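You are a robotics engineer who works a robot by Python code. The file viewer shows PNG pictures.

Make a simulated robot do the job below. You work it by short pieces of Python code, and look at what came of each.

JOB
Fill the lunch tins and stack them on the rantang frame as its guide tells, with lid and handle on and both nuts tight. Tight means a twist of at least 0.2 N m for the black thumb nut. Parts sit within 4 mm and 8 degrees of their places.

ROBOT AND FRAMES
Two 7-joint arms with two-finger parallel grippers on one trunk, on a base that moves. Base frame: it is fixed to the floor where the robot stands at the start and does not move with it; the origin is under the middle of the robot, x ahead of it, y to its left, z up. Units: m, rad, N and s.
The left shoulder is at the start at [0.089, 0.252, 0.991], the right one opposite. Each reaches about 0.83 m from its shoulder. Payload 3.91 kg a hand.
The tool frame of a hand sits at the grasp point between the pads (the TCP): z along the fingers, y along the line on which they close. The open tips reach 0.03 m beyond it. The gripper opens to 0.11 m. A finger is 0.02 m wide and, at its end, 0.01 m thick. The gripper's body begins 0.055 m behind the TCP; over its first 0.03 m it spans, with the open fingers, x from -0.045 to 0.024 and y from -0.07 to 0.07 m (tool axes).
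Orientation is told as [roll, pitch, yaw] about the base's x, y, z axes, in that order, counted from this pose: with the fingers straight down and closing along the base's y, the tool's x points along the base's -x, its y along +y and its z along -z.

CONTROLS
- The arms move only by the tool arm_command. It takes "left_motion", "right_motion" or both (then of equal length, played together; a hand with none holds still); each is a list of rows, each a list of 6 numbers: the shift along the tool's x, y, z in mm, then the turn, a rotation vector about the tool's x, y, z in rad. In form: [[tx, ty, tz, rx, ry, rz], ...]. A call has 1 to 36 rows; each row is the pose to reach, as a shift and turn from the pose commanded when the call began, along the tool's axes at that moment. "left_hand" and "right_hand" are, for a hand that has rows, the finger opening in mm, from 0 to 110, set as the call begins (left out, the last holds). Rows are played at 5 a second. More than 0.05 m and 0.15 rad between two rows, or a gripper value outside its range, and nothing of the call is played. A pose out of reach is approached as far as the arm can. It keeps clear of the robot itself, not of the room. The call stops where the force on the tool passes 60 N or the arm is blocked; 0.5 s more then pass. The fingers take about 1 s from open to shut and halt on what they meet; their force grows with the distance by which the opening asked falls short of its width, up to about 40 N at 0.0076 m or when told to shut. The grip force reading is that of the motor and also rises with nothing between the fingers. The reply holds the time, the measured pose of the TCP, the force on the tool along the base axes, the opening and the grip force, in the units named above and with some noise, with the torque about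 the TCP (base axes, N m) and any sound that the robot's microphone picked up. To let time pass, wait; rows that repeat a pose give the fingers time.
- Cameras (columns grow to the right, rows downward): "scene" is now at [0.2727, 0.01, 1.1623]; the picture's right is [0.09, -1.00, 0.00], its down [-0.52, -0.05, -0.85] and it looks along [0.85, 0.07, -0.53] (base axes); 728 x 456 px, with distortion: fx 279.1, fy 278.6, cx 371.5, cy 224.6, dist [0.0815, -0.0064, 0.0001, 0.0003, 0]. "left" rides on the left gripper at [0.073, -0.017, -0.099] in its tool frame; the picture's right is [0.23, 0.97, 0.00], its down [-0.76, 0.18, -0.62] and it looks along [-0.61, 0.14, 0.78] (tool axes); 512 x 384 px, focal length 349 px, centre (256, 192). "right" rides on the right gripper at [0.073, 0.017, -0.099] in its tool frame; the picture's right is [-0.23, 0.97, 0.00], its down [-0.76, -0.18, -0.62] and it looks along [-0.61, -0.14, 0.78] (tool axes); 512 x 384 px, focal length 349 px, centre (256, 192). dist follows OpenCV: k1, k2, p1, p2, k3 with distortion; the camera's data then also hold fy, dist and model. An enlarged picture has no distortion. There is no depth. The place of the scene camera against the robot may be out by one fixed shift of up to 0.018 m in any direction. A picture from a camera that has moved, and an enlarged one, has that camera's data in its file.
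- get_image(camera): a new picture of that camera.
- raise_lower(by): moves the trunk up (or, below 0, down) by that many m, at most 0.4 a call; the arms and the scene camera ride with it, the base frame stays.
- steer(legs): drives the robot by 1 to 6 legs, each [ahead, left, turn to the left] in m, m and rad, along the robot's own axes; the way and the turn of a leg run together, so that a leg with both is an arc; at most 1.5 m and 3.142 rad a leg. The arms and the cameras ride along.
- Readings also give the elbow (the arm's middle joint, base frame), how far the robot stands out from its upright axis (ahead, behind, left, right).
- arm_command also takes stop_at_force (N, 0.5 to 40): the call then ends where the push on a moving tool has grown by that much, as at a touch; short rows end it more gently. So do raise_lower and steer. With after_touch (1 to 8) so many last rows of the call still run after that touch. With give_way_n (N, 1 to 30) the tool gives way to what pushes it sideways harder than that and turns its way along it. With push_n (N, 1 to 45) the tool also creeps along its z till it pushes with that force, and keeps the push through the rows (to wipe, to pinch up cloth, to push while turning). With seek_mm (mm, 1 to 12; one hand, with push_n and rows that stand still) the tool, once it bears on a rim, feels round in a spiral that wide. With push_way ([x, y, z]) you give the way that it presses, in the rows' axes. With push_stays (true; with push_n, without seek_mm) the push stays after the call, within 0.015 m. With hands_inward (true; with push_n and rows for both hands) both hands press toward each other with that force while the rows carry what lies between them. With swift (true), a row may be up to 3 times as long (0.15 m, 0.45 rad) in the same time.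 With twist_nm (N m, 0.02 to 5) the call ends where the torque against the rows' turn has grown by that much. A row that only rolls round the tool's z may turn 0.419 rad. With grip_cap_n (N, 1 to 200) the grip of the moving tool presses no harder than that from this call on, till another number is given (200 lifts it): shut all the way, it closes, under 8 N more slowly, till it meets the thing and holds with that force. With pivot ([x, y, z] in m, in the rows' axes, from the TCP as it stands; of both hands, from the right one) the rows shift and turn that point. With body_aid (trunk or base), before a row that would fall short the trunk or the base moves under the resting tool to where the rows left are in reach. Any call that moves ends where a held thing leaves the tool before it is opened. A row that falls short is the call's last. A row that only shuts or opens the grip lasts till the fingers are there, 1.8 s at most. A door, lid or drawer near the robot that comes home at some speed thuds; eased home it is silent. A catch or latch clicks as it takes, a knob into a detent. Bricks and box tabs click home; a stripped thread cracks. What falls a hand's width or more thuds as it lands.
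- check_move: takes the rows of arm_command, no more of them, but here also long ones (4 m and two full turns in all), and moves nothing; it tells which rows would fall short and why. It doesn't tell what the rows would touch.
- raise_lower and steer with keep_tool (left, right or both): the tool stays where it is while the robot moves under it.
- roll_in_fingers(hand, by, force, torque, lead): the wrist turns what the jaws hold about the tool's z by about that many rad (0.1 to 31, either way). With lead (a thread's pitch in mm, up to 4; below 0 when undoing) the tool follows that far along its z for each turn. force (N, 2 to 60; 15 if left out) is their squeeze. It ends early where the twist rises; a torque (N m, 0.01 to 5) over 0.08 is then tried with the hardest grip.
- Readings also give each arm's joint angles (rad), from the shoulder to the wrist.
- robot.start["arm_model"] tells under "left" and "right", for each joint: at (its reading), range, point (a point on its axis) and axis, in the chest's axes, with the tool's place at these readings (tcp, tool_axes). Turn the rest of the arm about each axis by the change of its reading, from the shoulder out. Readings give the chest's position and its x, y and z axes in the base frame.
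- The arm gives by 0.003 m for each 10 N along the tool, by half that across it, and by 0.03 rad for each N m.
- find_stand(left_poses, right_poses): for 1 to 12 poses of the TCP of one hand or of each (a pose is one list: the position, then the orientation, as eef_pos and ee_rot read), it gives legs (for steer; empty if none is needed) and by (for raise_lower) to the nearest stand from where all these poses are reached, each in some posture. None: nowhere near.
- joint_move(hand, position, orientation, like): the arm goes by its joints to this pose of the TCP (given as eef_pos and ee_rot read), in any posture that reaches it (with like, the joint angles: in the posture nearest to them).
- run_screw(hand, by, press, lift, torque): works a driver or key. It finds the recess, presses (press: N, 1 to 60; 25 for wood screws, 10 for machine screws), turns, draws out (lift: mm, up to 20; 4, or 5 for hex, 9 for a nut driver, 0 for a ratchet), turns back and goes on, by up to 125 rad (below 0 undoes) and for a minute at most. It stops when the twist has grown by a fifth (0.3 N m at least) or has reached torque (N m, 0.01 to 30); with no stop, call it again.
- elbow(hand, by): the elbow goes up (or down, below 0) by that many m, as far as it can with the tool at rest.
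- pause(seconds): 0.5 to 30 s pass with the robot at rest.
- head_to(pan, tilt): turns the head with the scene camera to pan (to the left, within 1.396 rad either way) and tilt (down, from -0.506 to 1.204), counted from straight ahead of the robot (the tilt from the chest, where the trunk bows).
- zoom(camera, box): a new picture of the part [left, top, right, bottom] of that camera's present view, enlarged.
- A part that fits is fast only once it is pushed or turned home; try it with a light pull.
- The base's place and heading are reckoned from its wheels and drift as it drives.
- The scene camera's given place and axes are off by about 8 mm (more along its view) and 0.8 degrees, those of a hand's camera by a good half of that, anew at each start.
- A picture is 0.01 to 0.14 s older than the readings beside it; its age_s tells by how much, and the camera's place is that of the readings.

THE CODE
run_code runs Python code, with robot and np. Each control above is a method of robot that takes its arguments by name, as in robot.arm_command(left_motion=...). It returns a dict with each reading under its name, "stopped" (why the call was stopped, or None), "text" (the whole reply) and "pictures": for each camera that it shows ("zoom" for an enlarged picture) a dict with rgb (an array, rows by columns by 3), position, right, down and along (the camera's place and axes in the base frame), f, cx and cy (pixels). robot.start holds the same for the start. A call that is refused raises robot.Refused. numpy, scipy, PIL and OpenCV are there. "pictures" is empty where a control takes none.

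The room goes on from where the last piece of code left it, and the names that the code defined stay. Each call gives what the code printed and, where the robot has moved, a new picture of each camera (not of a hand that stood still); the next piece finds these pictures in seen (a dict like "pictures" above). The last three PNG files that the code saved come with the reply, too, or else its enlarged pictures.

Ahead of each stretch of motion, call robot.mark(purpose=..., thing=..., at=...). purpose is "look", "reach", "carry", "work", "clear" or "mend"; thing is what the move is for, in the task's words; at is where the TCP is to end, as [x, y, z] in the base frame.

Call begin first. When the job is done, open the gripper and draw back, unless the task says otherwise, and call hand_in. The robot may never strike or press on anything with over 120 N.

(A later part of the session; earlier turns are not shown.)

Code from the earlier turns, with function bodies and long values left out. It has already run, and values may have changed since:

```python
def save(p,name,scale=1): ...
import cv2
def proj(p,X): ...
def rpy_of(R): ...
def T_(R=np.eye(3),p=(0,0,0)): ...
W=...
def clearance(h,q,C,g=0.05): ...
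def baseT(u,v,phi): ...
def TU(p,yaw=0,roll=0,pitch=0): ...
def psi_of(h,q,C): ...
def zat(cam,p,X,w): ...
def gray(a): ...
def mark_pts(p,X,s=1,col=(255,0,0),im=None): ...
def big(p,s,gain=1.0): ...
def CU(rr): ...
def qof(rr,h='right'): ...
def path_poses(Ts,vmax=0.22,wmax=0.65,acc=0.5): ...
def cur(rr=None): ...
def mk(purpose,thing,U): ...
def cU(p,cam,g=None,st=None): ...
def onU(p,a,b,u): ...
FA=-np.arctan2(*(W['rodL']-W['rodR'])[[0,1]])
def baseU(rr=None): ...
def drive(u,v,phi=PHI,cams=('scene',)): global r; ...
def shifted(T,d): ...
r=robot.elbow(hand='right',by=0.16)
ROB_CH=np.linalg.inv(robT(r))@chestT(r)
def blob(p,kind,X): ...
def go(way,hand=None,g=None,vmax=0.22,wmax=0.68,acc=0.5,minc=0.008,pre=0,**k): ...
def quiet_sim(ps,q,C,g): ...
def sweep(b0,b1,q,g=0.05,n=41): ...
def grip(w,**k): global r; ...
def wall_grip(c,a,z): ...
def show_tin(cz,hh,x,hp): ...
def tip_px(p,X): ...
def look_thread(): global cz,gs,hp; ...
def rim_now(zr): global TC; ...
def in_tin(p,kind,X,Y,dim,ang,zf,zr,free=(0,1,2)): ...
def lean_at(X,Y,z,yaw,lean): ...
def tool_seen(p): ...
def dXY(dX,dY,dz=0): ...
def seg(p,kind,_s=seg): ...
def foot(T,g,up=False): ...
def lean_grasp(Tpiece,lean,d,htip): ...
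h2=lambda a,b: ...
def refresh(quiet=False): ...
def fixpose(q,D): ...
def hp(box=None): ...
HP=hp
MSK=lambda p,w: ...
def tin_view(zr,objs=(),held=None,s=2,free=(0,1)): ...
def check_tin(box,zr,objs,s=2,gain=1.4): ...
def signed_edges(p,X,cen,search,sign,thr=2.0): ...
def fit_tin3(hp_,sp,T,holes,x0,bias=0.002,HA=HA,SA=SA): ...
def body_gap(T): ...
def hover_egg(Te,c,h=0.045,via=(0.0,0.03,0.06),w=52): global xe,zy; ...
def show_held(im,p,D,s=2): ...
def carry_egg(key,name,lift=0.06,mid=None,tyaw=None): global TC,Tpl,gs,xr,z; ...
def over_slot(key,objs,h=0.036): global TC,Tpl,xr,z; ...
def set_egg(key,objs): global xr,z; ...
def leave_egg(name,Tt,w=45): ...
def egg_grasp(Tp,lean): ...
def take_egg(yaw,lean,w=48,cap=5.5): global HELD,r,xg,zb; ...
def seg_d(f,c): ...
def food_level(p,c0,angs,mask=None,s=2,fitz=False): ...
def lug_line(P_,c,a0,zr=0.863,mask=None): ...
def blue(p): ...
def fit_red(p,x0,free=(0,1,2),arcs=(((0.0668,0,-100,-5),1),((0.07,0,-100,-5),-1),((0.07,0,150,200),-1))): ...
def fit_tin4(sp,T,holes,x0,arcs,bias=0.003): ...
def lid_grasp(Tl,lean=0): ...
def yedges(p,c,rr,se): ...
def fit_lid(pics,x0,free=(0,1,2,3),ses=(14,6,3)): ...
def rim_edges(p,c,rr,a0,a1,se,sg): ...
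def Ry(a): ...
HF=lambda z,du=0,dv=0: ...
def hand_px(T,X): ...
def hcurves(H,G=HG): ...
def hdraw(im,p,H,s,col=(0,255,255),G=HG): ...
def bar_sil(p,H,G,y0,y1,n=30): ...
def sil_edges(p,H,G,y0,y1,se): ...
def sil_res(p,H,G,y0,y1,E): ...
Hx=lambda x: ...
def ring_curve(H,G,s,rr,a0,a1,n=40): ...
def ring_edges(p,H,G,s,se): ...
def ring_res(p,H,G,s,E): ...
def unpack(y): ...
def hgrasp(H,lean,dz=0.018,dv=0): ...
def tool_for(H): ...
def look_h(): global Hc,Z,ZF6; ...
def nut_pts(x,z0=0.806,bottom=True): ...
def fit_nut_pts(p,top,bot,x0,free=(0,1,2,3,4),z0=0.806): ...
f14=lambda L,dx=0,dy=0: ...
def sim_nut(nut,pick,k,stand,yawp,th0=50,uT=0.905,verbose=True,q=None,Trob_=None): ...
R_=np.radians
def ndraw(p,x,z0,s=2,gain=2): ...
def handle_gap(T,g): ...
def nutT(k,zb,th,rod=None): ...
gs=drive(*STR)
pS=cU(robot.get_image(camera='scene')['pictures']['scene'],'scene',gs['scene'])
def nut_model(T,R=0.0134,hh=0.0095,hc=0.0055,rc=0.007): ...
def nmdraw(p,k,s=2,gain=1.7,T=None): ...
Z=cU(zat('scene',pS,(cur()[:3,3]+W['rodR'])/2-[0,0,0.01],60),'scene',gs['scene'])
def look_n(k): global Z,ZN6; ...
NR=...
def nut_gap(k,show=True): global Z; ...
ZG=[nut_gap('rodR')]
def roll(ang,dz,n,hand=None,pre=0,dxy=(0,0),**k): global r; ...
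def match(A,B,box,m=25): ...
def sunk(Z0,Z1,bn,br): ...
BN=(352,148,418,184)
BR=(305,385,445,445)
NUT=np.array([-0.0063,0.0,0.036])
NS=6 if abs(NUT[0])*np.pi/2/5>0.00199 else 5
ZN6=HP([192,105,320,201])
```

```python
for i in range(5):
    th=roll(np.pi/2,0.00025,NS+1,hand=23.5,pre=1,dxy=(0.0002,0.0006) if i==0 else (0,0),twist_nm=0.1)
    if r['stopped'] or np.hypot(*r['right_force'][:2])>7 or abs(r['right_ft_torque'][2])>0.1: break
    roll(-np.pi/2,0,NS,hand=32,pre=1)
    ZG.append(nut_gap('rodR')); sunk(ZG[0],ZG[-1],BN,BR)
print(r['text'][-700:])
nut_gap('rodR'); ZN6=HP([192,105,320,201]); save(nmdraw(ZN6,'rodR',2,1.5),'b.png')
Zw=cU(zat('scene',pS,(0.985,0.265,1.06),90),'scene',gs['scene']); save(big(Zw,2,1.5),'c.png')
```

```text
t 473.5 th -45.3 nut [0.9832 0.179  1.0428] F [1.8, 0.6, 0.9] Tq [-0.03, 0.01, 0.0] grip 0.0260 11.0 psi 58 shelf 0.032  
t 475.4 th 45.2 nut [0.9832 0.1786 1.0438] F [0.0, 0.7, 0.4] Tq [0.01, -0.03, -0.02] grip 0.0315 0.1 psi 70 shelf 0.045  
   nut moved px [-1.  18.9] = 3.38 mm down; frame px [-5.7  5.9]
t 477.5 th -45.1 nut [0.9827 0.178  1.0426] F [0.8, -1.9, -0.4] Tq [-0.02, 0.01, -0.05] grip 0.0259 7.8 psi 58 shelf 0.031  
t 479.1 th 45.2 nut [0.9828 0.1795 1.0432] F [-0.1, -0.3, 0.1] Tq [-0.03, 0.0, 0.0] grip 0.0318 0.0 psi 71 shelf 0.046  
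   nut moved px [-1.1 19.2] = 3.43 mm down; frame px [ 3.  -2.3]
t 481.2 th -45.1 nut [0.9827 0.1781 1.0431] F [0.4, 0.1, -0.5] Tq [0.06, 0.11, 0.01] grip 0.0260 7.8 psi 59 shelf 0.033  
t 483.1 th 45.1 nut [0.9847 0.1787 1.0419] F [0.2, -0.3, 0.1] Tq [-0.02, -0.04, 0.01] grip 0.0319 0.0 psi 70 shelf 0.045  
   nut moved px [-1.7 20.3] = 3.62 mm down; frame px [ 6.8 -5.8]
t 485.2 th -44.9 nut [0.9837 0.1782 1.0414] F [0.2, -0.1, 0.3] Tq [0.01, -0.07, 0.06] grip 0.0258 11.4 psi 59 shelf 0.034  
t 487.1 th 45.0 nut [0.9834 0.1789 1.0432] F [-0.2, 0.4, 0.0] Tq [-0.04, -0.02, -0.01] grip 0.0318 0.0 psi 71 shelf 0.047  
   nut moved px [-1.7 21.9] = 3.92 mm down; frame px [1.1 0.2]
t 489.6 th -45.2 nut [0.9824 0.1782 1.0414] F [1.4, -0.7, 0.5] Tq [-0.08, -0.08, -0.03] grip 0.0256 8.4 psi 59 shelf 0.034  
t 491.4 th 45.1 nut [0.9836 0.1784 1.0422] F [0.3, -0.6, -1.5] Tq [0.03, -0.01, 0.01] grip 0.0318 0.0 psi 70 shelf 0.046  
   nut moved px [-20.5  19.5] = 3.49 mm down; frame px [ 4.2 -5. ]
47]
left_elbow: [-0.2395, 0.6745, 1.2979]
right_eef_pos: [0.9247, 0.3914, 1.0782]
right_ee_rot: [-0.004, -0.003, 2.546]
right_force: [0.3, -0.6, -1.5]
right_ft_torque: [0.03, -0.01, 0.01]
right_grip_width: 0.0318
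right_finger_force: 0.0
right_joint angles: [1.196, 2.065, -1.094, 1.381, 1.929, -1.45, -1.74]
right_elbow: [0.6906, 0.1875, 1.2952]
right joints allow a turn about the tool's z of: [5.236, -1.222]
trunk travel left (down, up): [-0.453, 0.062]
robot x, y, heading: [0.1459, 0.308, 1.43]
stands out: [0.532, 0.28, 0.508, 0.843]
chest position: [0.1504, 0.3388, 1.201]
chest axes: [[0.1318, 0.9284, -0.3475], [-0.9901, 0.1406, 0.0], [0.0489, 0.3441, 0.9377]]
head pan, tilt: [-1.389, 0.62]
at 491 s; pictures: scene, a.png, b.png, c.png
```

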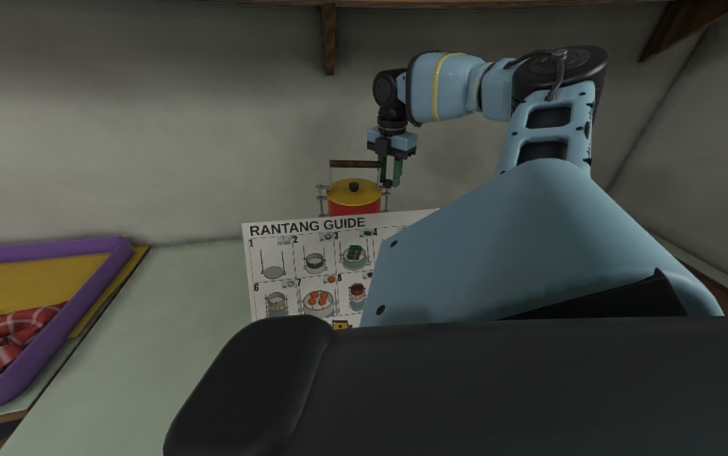

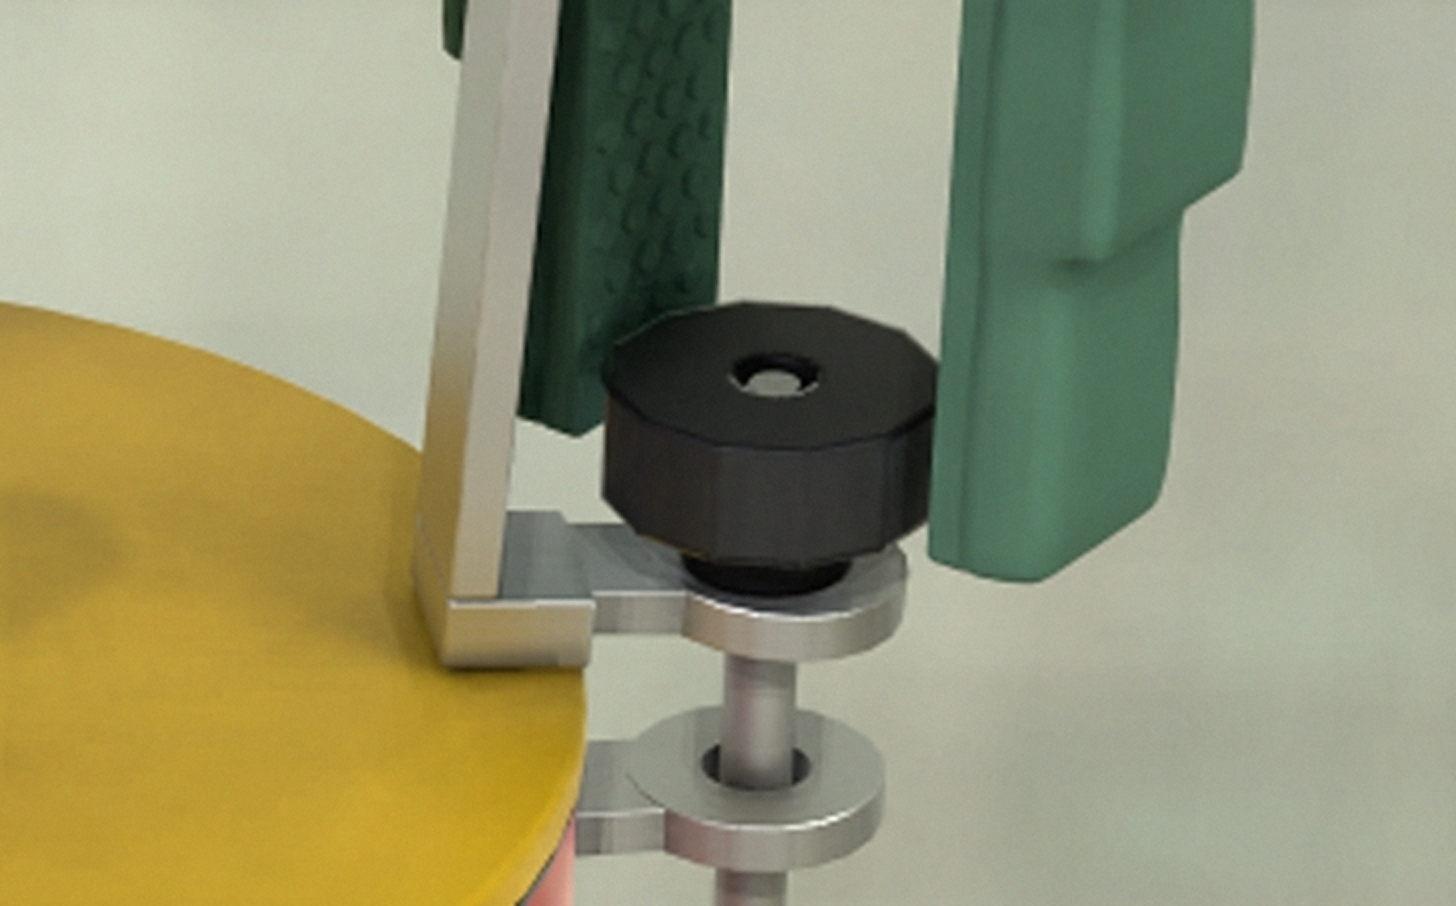

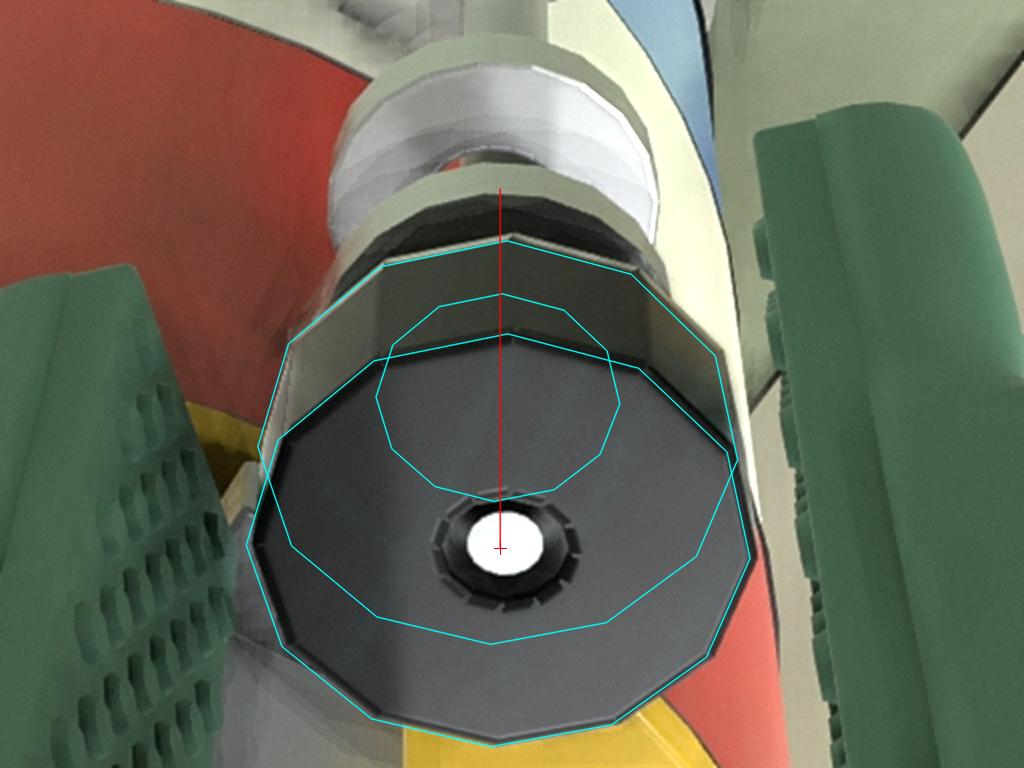

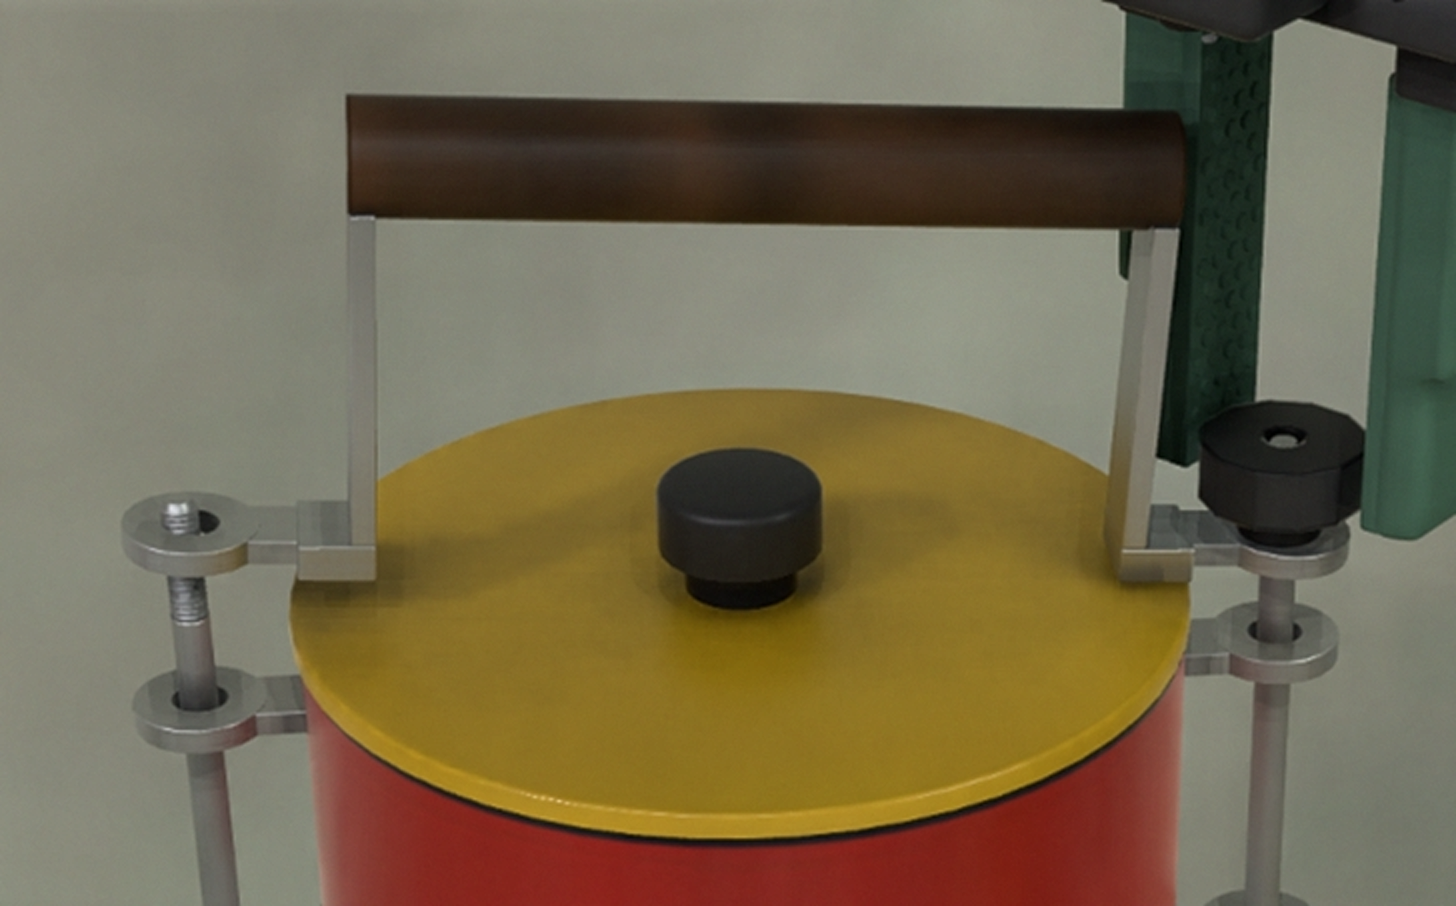

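```python
for i in range(-7,0):
    Zi=ZG[i]; dr=match(ZG[0],Zi,(345,335,400,445)); a=gray(Zi['rgb']).astype(float)
    y=int(round(20+dr[1])); row=cv2.GaussianBlur(a,(0,0),0.8)[y-3:y+4].mean(0); g=np.gradient(row); x=235+np.argmin(g[235:300])
    dn=match(ZG[0],Zi,BN,32)
    print(i,'upright edge x rel',round(x-dr[0],1),'frame',dr.round(1),'nut down mm',round((dn-dr)[1]/5.6,2))
hl=onU(Zw,*h2(193,522),W['rodL'][0]); tl=onU(Zw,*h2(181,505),W['rodL'][0]); hr=onU(Zw,*h2(1283,440),W['rodR'][0]); print('left ring top',hl,'tip',tl,'right tip',hr)
print('bar ends',onU(Zw,*h2(349,155),0.987),onU(Zw,*h2(1180,170),0.984))
T=cur(); print(T[:3,3])
save(np.vstack([np.hstack([np.asarray(ZG[i]['rgb'])[:400,170:520] for i in range(-4,0)])]),'a.png')
```

```text
-7 upright edge x rel 248.5 frame [-5.5  6.1] nut down mm 2.91
-6 upright edge x rel 248.2 frame [-0.2 -0.1] nut down mm 3.09
-5 upright edge x rel 248.5 frame [-5.5  5.9] nut down mm 3.39
-4 upright edge x rel 250.2 frame [ 2.8 -2.4] nut down mm 3.44
-3 upright edge x rel 256.6 frame [ 6.4 -5.8] nut down mm 3.61
-2 upright edge x rel 266.4 frame [0.6 0.3] nut down mm 3.91
-1 upright edge x rel 273.9 frame [ 4.1 -4.9] nut down mm 3.47
left ring top [0.9878 0.3486 1.0522] tip [0.9878 0.3502 1.0552] right tip [0.9834 0.1781 1.0565]
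bar ends [0.987  0.3205 1.1109] [0.984  0.196  1.1026]
[0.9879 0.1736 1.0782]
at 491 s; pictures: a.png
```

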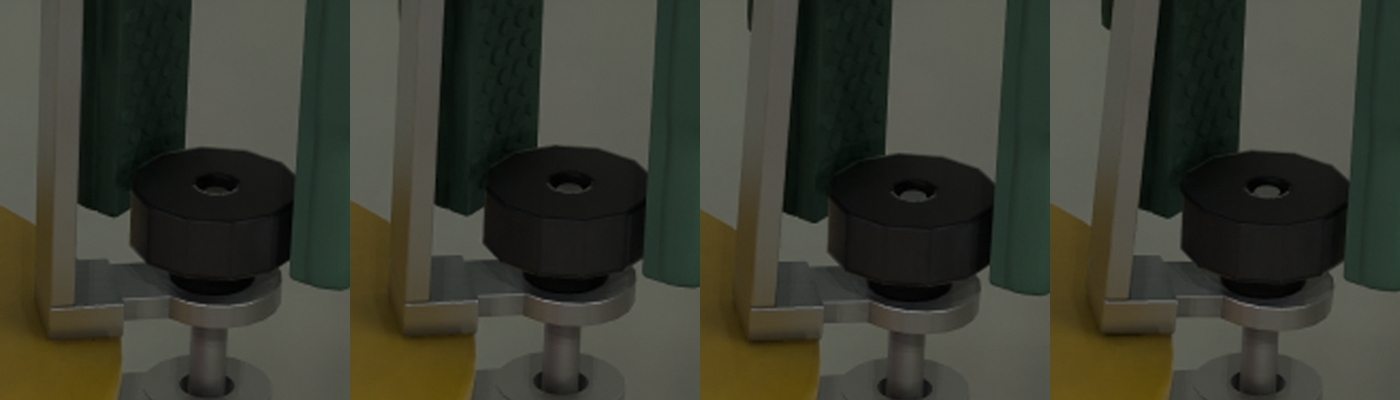

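```python
mk('mend','black thumb nut',cur())
def tilt_px(Z0,Zi,bx=(345,335,400,445)):
    dr=match(Z0,Zi,bx); a=gray(Zi['rgb']).astype(float); y=int(round(20+dr[1])); row=cv2.GaussianBlur(a,(0,0),0.8)[y-3:y+4].mean(0); g=np.gradient(row); return 235+np.argmin(g[235:300])-dr[0]
for i in range(3):
    roll(np.pi/2,0,NS+(i==0),hand=32)
    if r['stopped']: break
    roll(-np.pi/2,-0.00025,NS,hand=23.5,pre=1)
    if r['stopped']: break
    ZG.append(nut_gap('rodR')); print('   upright',round(tilt_px(ZG[0],ZG[-1])-248.4,1))
    if i<2: grip(32)
Zw=cU(zat('scene',pS,(0.985,0.265,1.06),90),'scene',gs['scene']); save(big(Zw,2,1.5),'c.png')
```

```text
t 493.0 th -45.0 nut [0.9823 0.1774 1.0421] F [0.2, 0.2, -0.2] Tq [-0.02, -0.01, 0.0] grip 0.0318 0.0 psi 59 shelf 0.032  
t 494.9 th 45.2 nut [0.9844 0.1792 1.0414] F [3.2, 0.0, -0.3] Tq [-0.02, 0.04, -0.02] grip 0.0256 8.2 psi 71 shelf 0.046  
   upright 16.6
t 495.4 stopped None | tcp [0.9241, 0.3915, 1.0785] [0.0, 0.003, 2.548] F [0.3, 0.2, 0.4] Tq [0.0, -0.02, -0.01] grip 0.0314 0.0 q [1.206, 2.059, -1.098, 1.388, 1.911, -1.457, -1.731] base [0.1459, 0.308, 1.43]
   > right joints allow a turn about the tool's z of: [5.236, -1.222]
t 496.9 th -45.1 nut [0.9845 0.1796 1.0412] F [-0.8, -0.2, 0.1] Tq [0.0, -0.03, 0.01] grip 0.0314 0.1 psi 60 shelf 0.034  
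t 498.7 th 44.9 nut [0.9839 0.1785 1.043 ] F [0.1, 0.0, -0.1] Tq [0.06, 0.04, 0.01] grip 0.0259 8.4 psi 70 shelf 0.046  
   upright 7.4
t 499.3 stopped None | tcp [0.925, 0.3917, 1.079] [-0.003, -0.004, 2.543] F [0.5, 0.4, -0.4] Tq [-0.01, 0.0, 0.02] grip 0.032 0.0 q [1.194, 2.061, -1.094, 1.381, 1.927, -1.45, -1.737] base [0.1459, 0.308, 1.43]
   > right joints allow a turn about the tool's z of: [5.236, -1.222]
t 500.9 th -45.1 nut [0.9837 0.1793 1.0427] F [0.2, 0.6, -0.2] Tq [0.0, 0.01, 0.01] grip 0.0320 0.1 psi 60 shelf 0.034  
t 502.7 th 44.9 nut [0.9838 0.1786 1.0436] F [0.8, 0.8, 0.0] Tq [-0.02, 0.08, -0.06] grip 0.0258 8.0 psi 71 shelf 0.045  
   upright 1.0
at 503 s; pictures: scene, right, a.png, c.png
```

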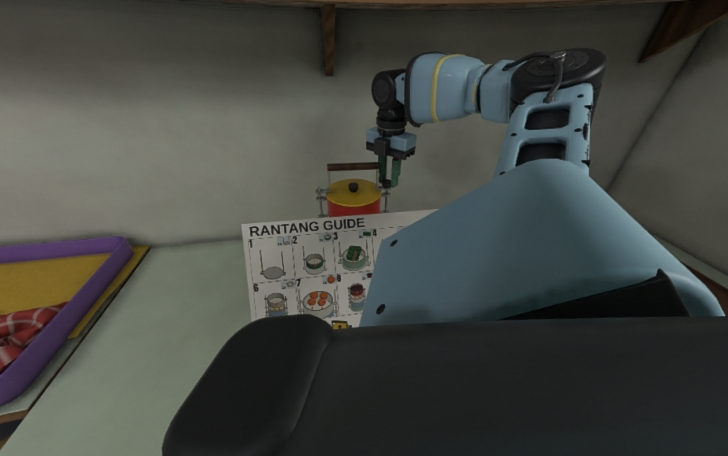

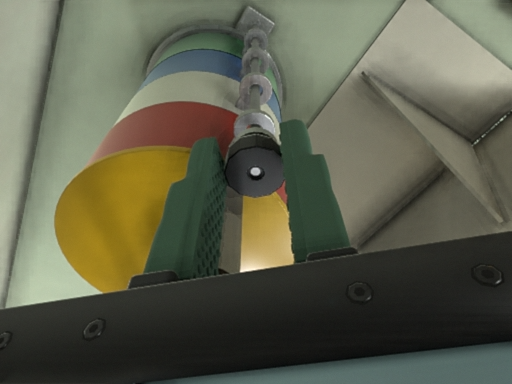

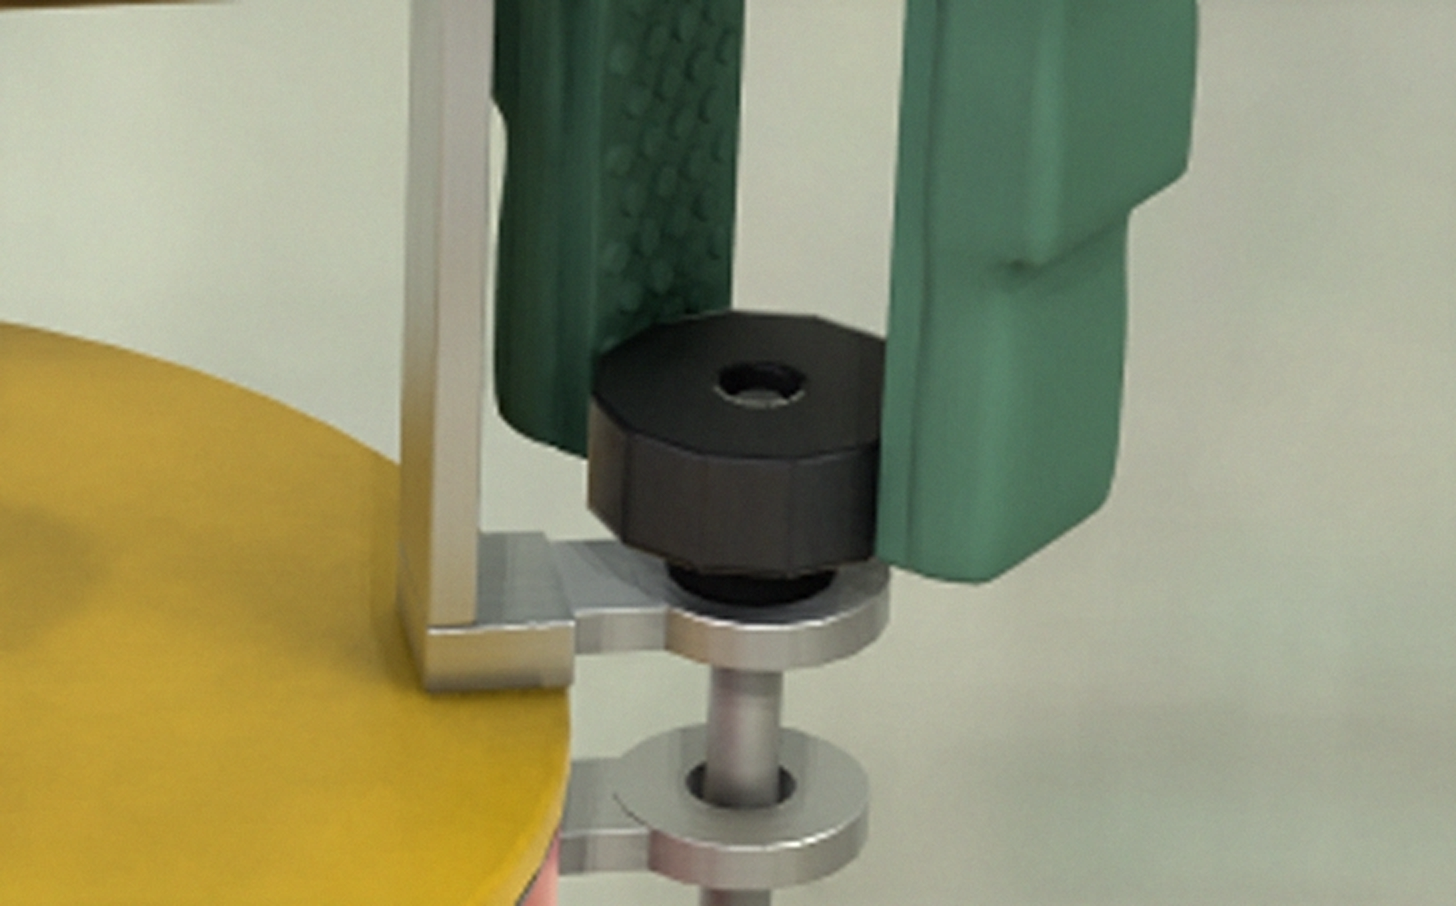

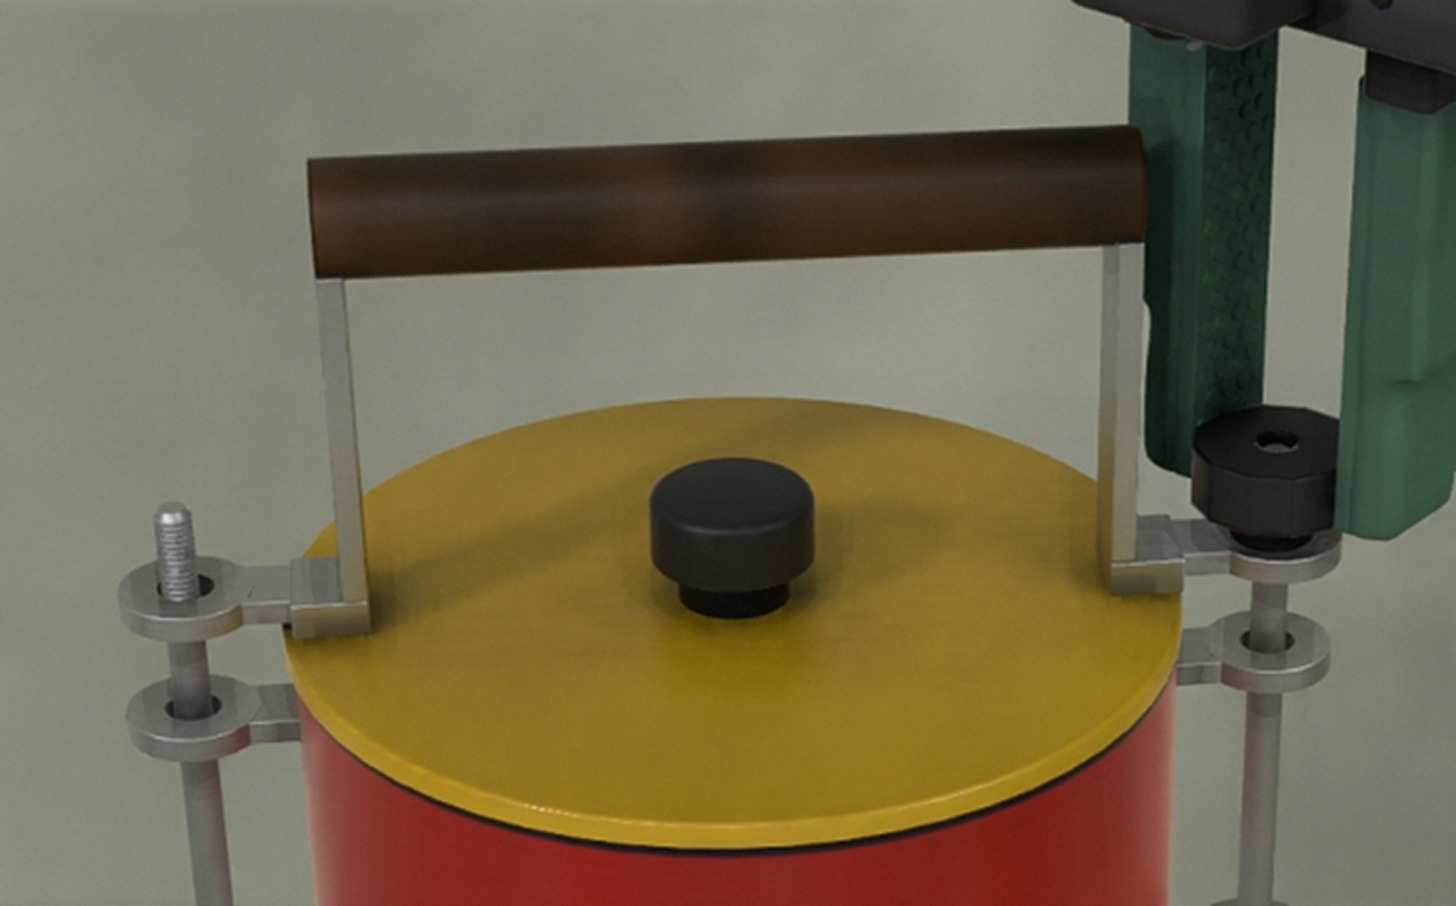

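```python
NUTR=NUT.copy(); TR_LAST=cur().copy(); ZG_R=list(ZG)
T0=cur(); q0=qof(r); C0=CU(r); b0=baseU()
nB=np.array([0.7666,-0.5088])
def nutT(k,zb,th,N,rod=None):
    c=W[k] if rod is None else rod
    return TU((c[0],c[1],zb),np.pi/2+FA+np.radians(th))@T_(p=-np.array(N))
NL=np.array([0.0058,0,0.036])
way=[shifted(T0,[0.001,-0.0015,0.008]),shifted(T0,[0.0,-0.008,0.016]),TU((0.975,0.148,1.097),R_(125)),TU((0.925,0.13,1.103),R_(100))]
ps=path_poses([T0]+way,vmax=0.15); print([round(handle_gap(P,0.04)*1000,1) for P in ps])
q1,ok,mg,w=quiet_sim(ps,q0,C0,0.04); print(ok,mg,w,np.degrees(psi_of('right',q1,C0))); Trob=np.linalg.inv(baseT(*b0))@way[-1]
STL=(0.207,0.33,R_(72))
for st in [(0.205,-0.1,45),(0.205,-0.05,45),(0.205,0.0,40),(0.205,-0.15,55),(0.205,-0.1,52),(0.205,0.05,35)]:
  st=(st[0],st[1],R_(st[2])); sweep(b0,st,q1,0.04)
  for yp in (56.5,86.5):
    B=baseT(*st); C=B@ROB_CH; Ts=B@Trob; Tg=TU((*nB,0.840),R_(yp))
    p1=path_poses([Ts,shifted(Tg,[0,0,0.06]),Tg]); q,ok,mg,w=quiet_sim(p1,q1,C,0.04)
    Th=nutT('rodL',1.060,45,NL); Tf=shifted(Th,[-0.068,0.0,0.008]); Bf=baseT(*STL); Tv=B@np.linalg.inv(Bf)@Tf
    p2=path_poses([Tg,shifted(Tg,[0,0,0.05]),Tv]); q2,ok2,mg2,w2=quiet_sim(p2,q,C,0.027)
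    print(np.round(st,2),yp,ok,ok2,'rows',len(p1),len(p2),'mg %.2f %.2f clr %.3f %.3f'%(mg,mg2,w,w2),'psi %.0f %.0f'%(np.degrees(psi_of('right',q,C)),np.degrees(psi_of('right',q2,C))),'q4 %.2f'%q[3],Ts[:2,3].round(2),Tv[:2,3].round(2))
```

```text
[np.float64(8.2), np.float64(18.2), np.float64(26.8), np.float64(37.3), np.float64(47.0), np.float64(54.2), np.float64(56.7)]
True 0.2596143714723209 0.013 67.0945843025132
 sweep worst ('shelf', 0.036, 'fore') [0.925 0.13  1.1  ] max base u 0.226 tool end [ 0.802 -0.515  1.1  ]
[ 0.2  -0.1   0.79] 56.5 True True rows 9 12 mg 0.25 0.31 clr 0.095 0.060 psi 46 80 q4 1.70 [ 0.8  -0.51] [ 0.85 -0.4 ]
[ 0.2  -0.1   0.79] 86.5 True True rows 9 10 mg 0.26 0.32 clr 0.095 0.060 psi 49 80 q4 1.70 [ 0.8  -0.51] [ 0.85 -0.4 ]
 sweep worst ('shelf', 0.036, 'fore') [0.925 0.13  1.1  ] max base u 0.224 tool end [ 0.802 -0.465  1.1  ]
[ 0.2  -0.05  0.79] 56.5 True True rows 9 12 mg 0.25 0.29 clr 0.095 0.060 psi 47 79 q4 1.56 [ 0.8  -0.46] [ 0.85 -0.35]
[ 0.2  -0.05  0.79] 86.5 True True rows 9 10 mg 0.26 0.30 clr 0.095 0.060 psi 50 79 q4 1.56 [ 0.8  -0.46] [ 0.85 -0.35]
 sweep worst ('shelf', 0.036, 'fore') [0.925 0.13  1.1  ] max base u 0.224 tool end [ 0.764 -0.465  1.1  ]
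[0.2 0.  0.7] 56.5 True True rows 9 11 mg 0.27 0.39 clr 0.121 0.076 psi 47 80 q4 1.40 [ 0.76 -0.47] [ 0.82 -0.35]
[0.2 0.  0.7] 86.5 True True rows 9 10 mg 0.27 0.39 clr 0.110 0.076 psi 49 80 q4 1.40 [ 0.76 -0.47] [ 0.82 -0.35]
 sweep worst ('shelf', 0.036, 'fore') [0.925 0.13  1.1  ] max base u 0.22 tool end [ 0.865 -0.455  1.1  ]
[ 0.2  -0.15  0.96] 56.5 True True rows 9 13 mg 0.12 0.12 clr 0.062 0.048 psi 45 76 q4 1.80 [ 0.87 -0.45] [ 0.89 -0.33]
[ 0.2  -0.15  0.96] 86.5 True True rows 9 11 mg 0.11 0.13 clr 0.063 0.049 psi 49 75 q4 1.80 [ 0.87 -0.45] [ 0.89 -0.33]
 sweep worst ('shelf', 0.036, 'fore') [0.925 0.13  1.1  ] max base u 0.221 tool end [ 0.848 -0.439  1.1  ]
[ 0.2  -0.1   0.91] 56.5 True True rows 9 13 mg 0.15 0.16 clr 0.069 0.050 psi 46 76 q4 1.68 [ 0.85 -0.44] [ 0.88 -0.32]
[ 0.2  -0.1   0.91] 86.5 True True rows 9 11 mg 0.15 0.17 clr 0.069 0.050 psi 50 75 q4 1.68 [ 0.85 -0.44] [ 0.88 -0.32]
 sweep worst ('shelf', 0.036, 'fore') [0.925 0.13  1.1  ] max base u 0.223 tool end [ 0.721 -0.462  1.1  ]
[0.2  0.05 0.61] 56.5 True True rows 9 10 mg 0.28 0.42 clr 0.132 0.098 psi 46 81 q4 1.21 [ 0.72 -0.46] [ 0.79 -0.36]
[0.2  0.05 0.61] 86.5 True True rows 9 10 mg 0.28 0.41 clr 0.110 0.098 psi 48 82 q4 1.21 [ 0.72 -0.46] [ 0.79 -0.36]
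at 503 s; pictures: none, as the robot has not moved
```

```python
mk('clear','black thumb nut',way[-1])
go(way,hand=42,pre=1,vmax=0.15,minc=-0.02)
st=(0.205,-0.03,R_(44)); c,bu=sweep(baseU(),st,qof(r),0.042)
Zw=cU(zat('scene',pS,(0.985,0.265,1.06),90),'scene',gs['scene']); save(big(Zw,2,1.5),'c.png')
if c>0.02 and bu<0.23:
    mk('reach','black thumb nut',(*nB,0.840))
    gs=drive(*st)
    PB1=HP(); im=big(PB1,2,1.3); mark_pts(PB1,[(*nB,0.8215)],2,im=im); save(im,'a.png')
```

```text
plan 8 rows, worst ('rodR', 0.013, 'hand') psi 67 
t 505.0 stopped None | tcp [0.8716, 0.3349, 1.1018] [-0.003, 0.003, 1.956] F [0.3, 0.2, 0.0] Tq [0.02, -0.01, -0.02] grip 0.0418 0.0 q [1.234, 2.32, -1.192, 1.653, 2.007, -1.386, -1.145] base [0.1459, 0.308, 1.43]
   > right joints allow a turn about the tool's z of: [4.712, -1.92]
  U tcp [0.924  0.1296 1.1018] rpy [-0.003  0.003  1.743] psi 65 clear ('shelf', 0.033, 'fore')
 sweep worst ('shelf', 0.035, 'fore') [0.923 0.13  1.1  ] max base u 0.223 tool end [ 0.793 -0.454  1.1  ]
leg [-0.2446 -0.1548 -0.4488]
t 507.4 stopped None | tcp [0.8629, -0.2635, 1.1009] [0.0, 0.001, 1.502] F [0.2, -0.3, 0.3] Tq [0.03, 0.04, -0.01] grip 0.0418 0.1 q [1.234, 2.318, -1.192, 1.651, 2.007, -1.388, -1.147] base [0.1998, 0.0341, 0.971]
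scene S144 card matches 35
rms 0.59 n 35 bad []
('st', 39) [  5.6 -14.3  91.9] +- [0.8 0.9 1.3]
  base [ 0.2036 -0.0232  0.7629]
  U tcp [ 0.791  -0.4514  1.1009] rpy [-0.     0.001  1.294] psi 65 clear ('shelf', 0.095, 'wrist')
at 507 s; pictures: scene, right, left, c.png, a.png
```

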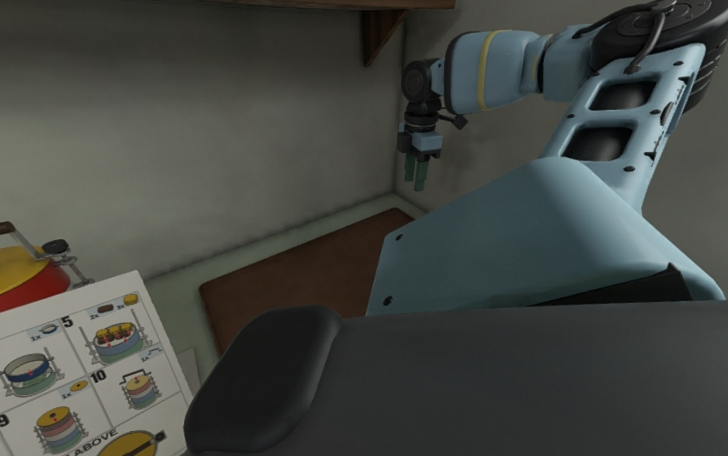

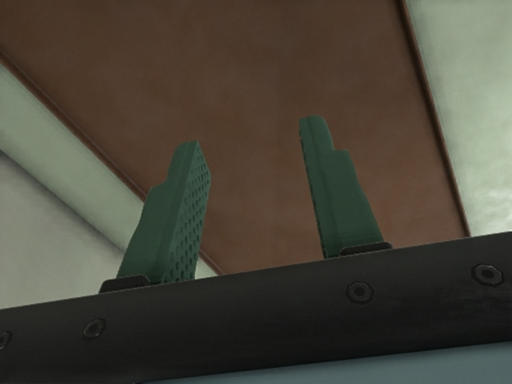

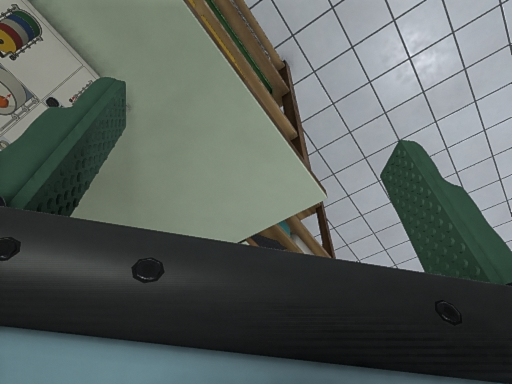

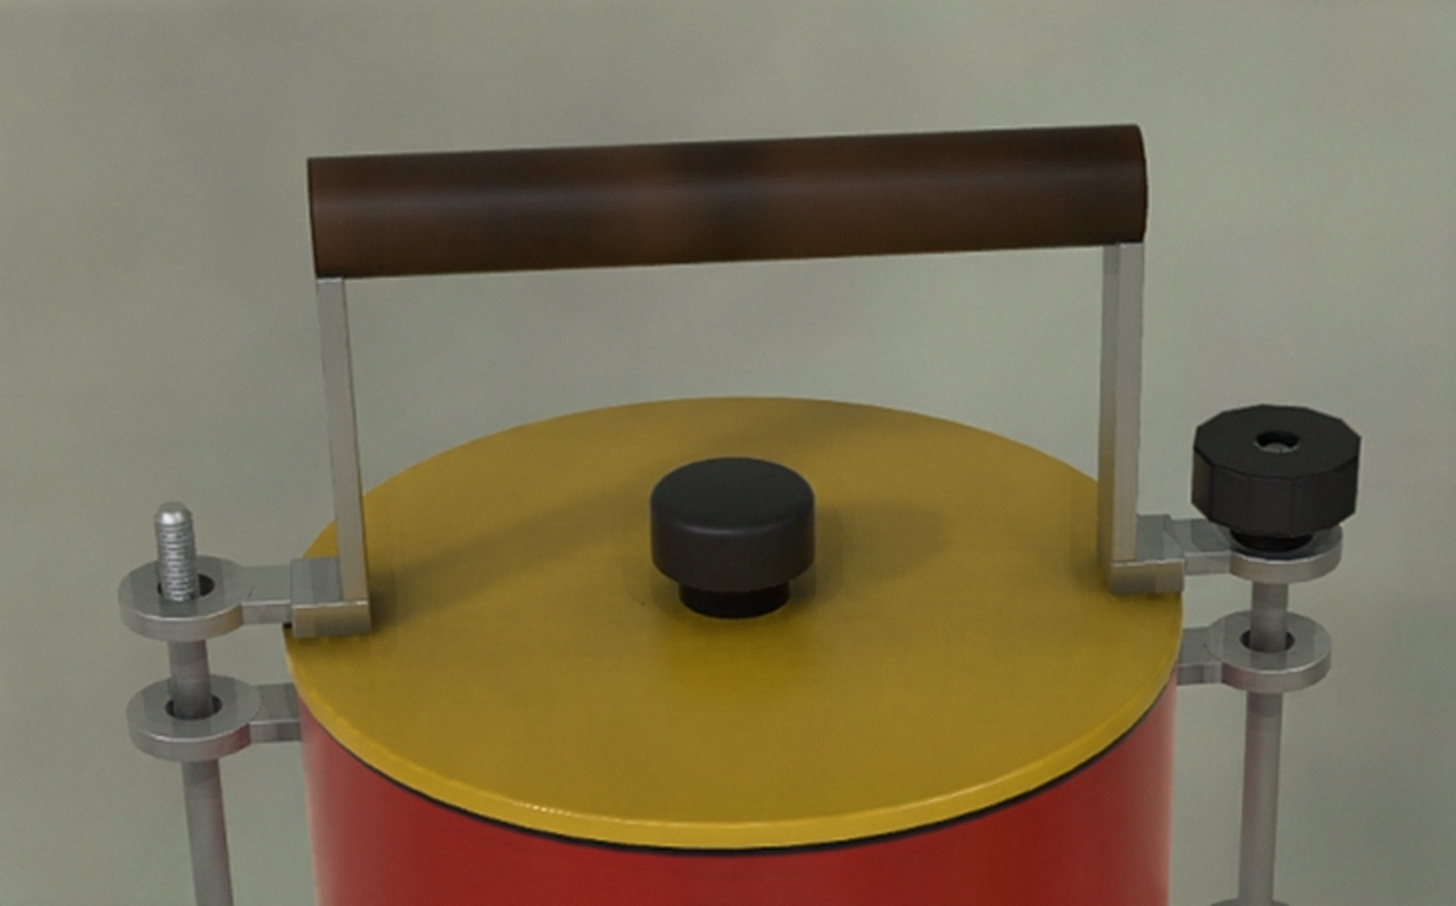

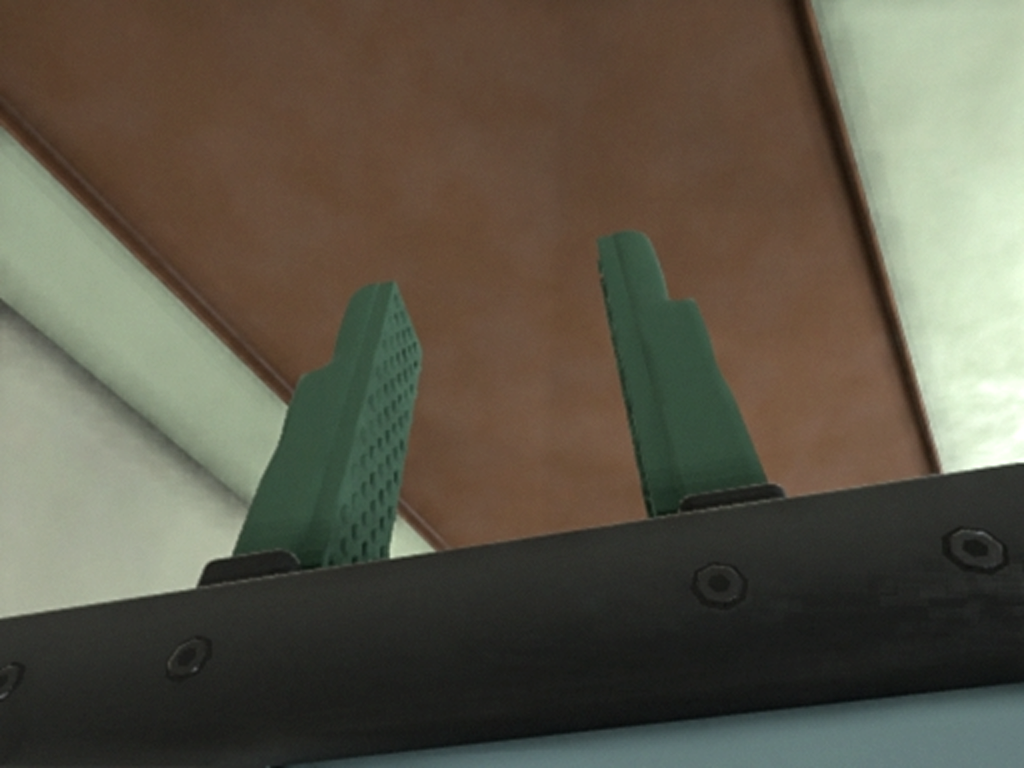

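```python
Tg=TU((*nB,0.840),R_(86.5))@T_(p=(-0.0058,0,0))
go([shifted(Tg,[0.002,0.005,0.075]),shifted(Tg,[0,0,0.028])])
PB2=HP(); b=blob(PB2,'black',np.array([*nB,0.818])); c=(b.min(0)+b.max(0))/2; print(c,proj(PB2,(*nB,0.818)))
ZB3=HP([*(c-[48,36]),*(c+[48,36])]); x0=np.array([*nB,R_(11.5),0.0134,0.0095]); save(ndraw(ZB3,x0,0.8118),'a.png')
```

```text
plan 8 rows, worst ('shelf', 0.104, 'wrist') psi 51 
t 509.5 stopped None | tcp [0.85, -0.3195, 0.8681] [-0.005, 0.001, 1.717] F [-0.1, 0.3, -0.2] Tq [-0.03, -0.03, 0.02] grip 0.0418 0.1 q [1.473, 2.101, -1.911, 1.534, 1.894, -0.866, -1.47] base [0.1998, 0.0338, 0.971]
   > right joints allow a turn about the tool's z of: [5.061, -1.571]
  U tcp [ 0.7668 -0.5035  0.8681] rpy [-0.005  0.001  1.509] psi 49 clear ('wall', 0.117, 'hand')
[251.5 114.5] [248.6834 118.4944]
at 509 s; pictures: scene, right, a.png
```

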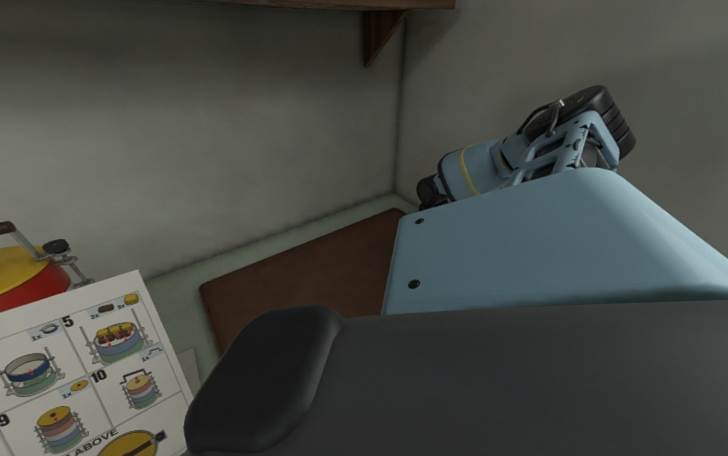

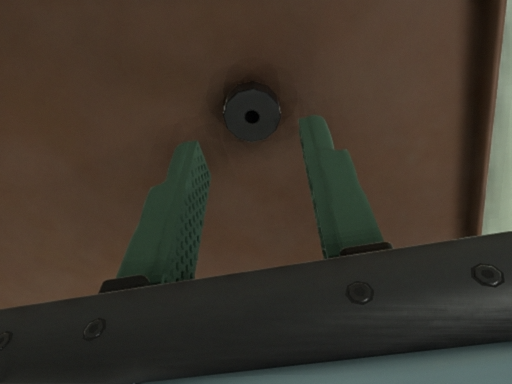

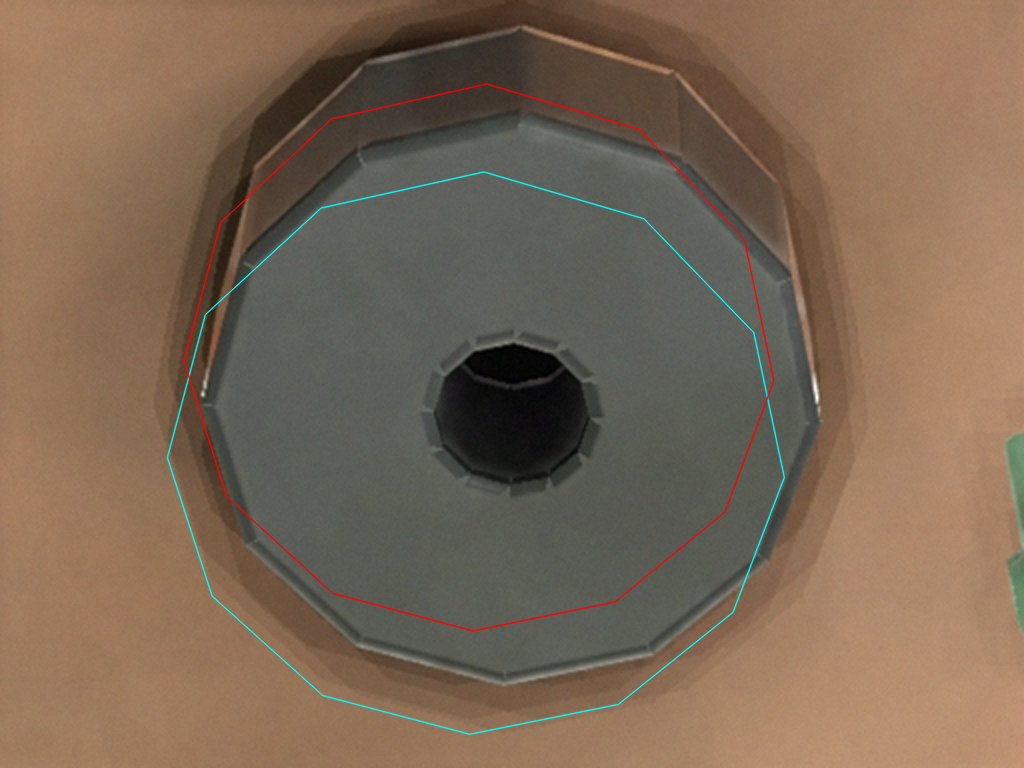

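```python
top=[h2(*t) for t in [(521,111),(681,155),(791,274),(821,421),(769,560),(653,656),(505,685),(358,646),(246,546),(201,405),(242,261),(358,149)]]
bot=[h2(*t) for t in [(522,26),(676,71),(364,64),(254,168)]]
xn=fit_nut_pts(ZB3,top,bot,x0,z0=0.8118)
z0=0.8118+(1-0.01337/xn[3])*(ZB3['position'][2]-0.8213); xn=fit_nut_pts(ZB3,top,bot,xn,z0=z0); print(z0)
ztop=(z0+xn[4]+0.8213)/2
xn=fit_nut_pts(ZB3,top,bot,xn,z0=ztop-0.0095)
yawN=R_(np.degrees(xn[2])%30+75)
Tg=TU((xn[0],xn[1],ztop+0.0195),yawN)@T_(p=(-0.0058,-0.0007,0))
go([shifted(Tg,[0,0,0.014]),Tg],vmax=0.07)
ZB4=HP([194,100,306,184]); save(ndraw(ZB4,xn,ztop-0.0095),'a.png')
print((np.linalg.inv(cur())@[xn[0],xn[1],ztop,1])[:3])
```

```text
[ 0.7643 -0.5108 -1.8887  0.0134  0.0095] angle deg 11.784760818206124 rms px 0.68
[ 0.7644 -0.5108 -1.8887  0.0134  0.0095] angle deg 11.784760805525096 rms px 0.68
0.8117842728598145
[ 0.7644 -0.5108 -1.8887  0.0134  0.0095] angle deg 11.78476082091619 rms px 0.68
 plan 3 rows, worst ('wall', 0.114, 'hand') psi 45 
t 510.4 stopped None | tcp [0.8514, -0.3199, 0.8412] [0.003, -0.004, 1.725] F [-0.8, -0.1, 0.4] Tq [0.02, -0.01, -0.01] grip 0.0418 0.0 q [1.508, 2.051, -2.004, 1.485, 1.922, -0.813, -1.504] base [0.1998, 0.0338, 0.971]
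   > right joints allow a turn about the tool's z of: [5.061, -1.571]
  U tcp [ 0.7681 -0.5042  0.8412] rpy [ 0.003 -0.004  1.517] psi 46 clear ('wall', 0.114, 'hand')
[0.0069 0.0033 0.0199]
at 510 s; pictures: scene, right, a.png
```

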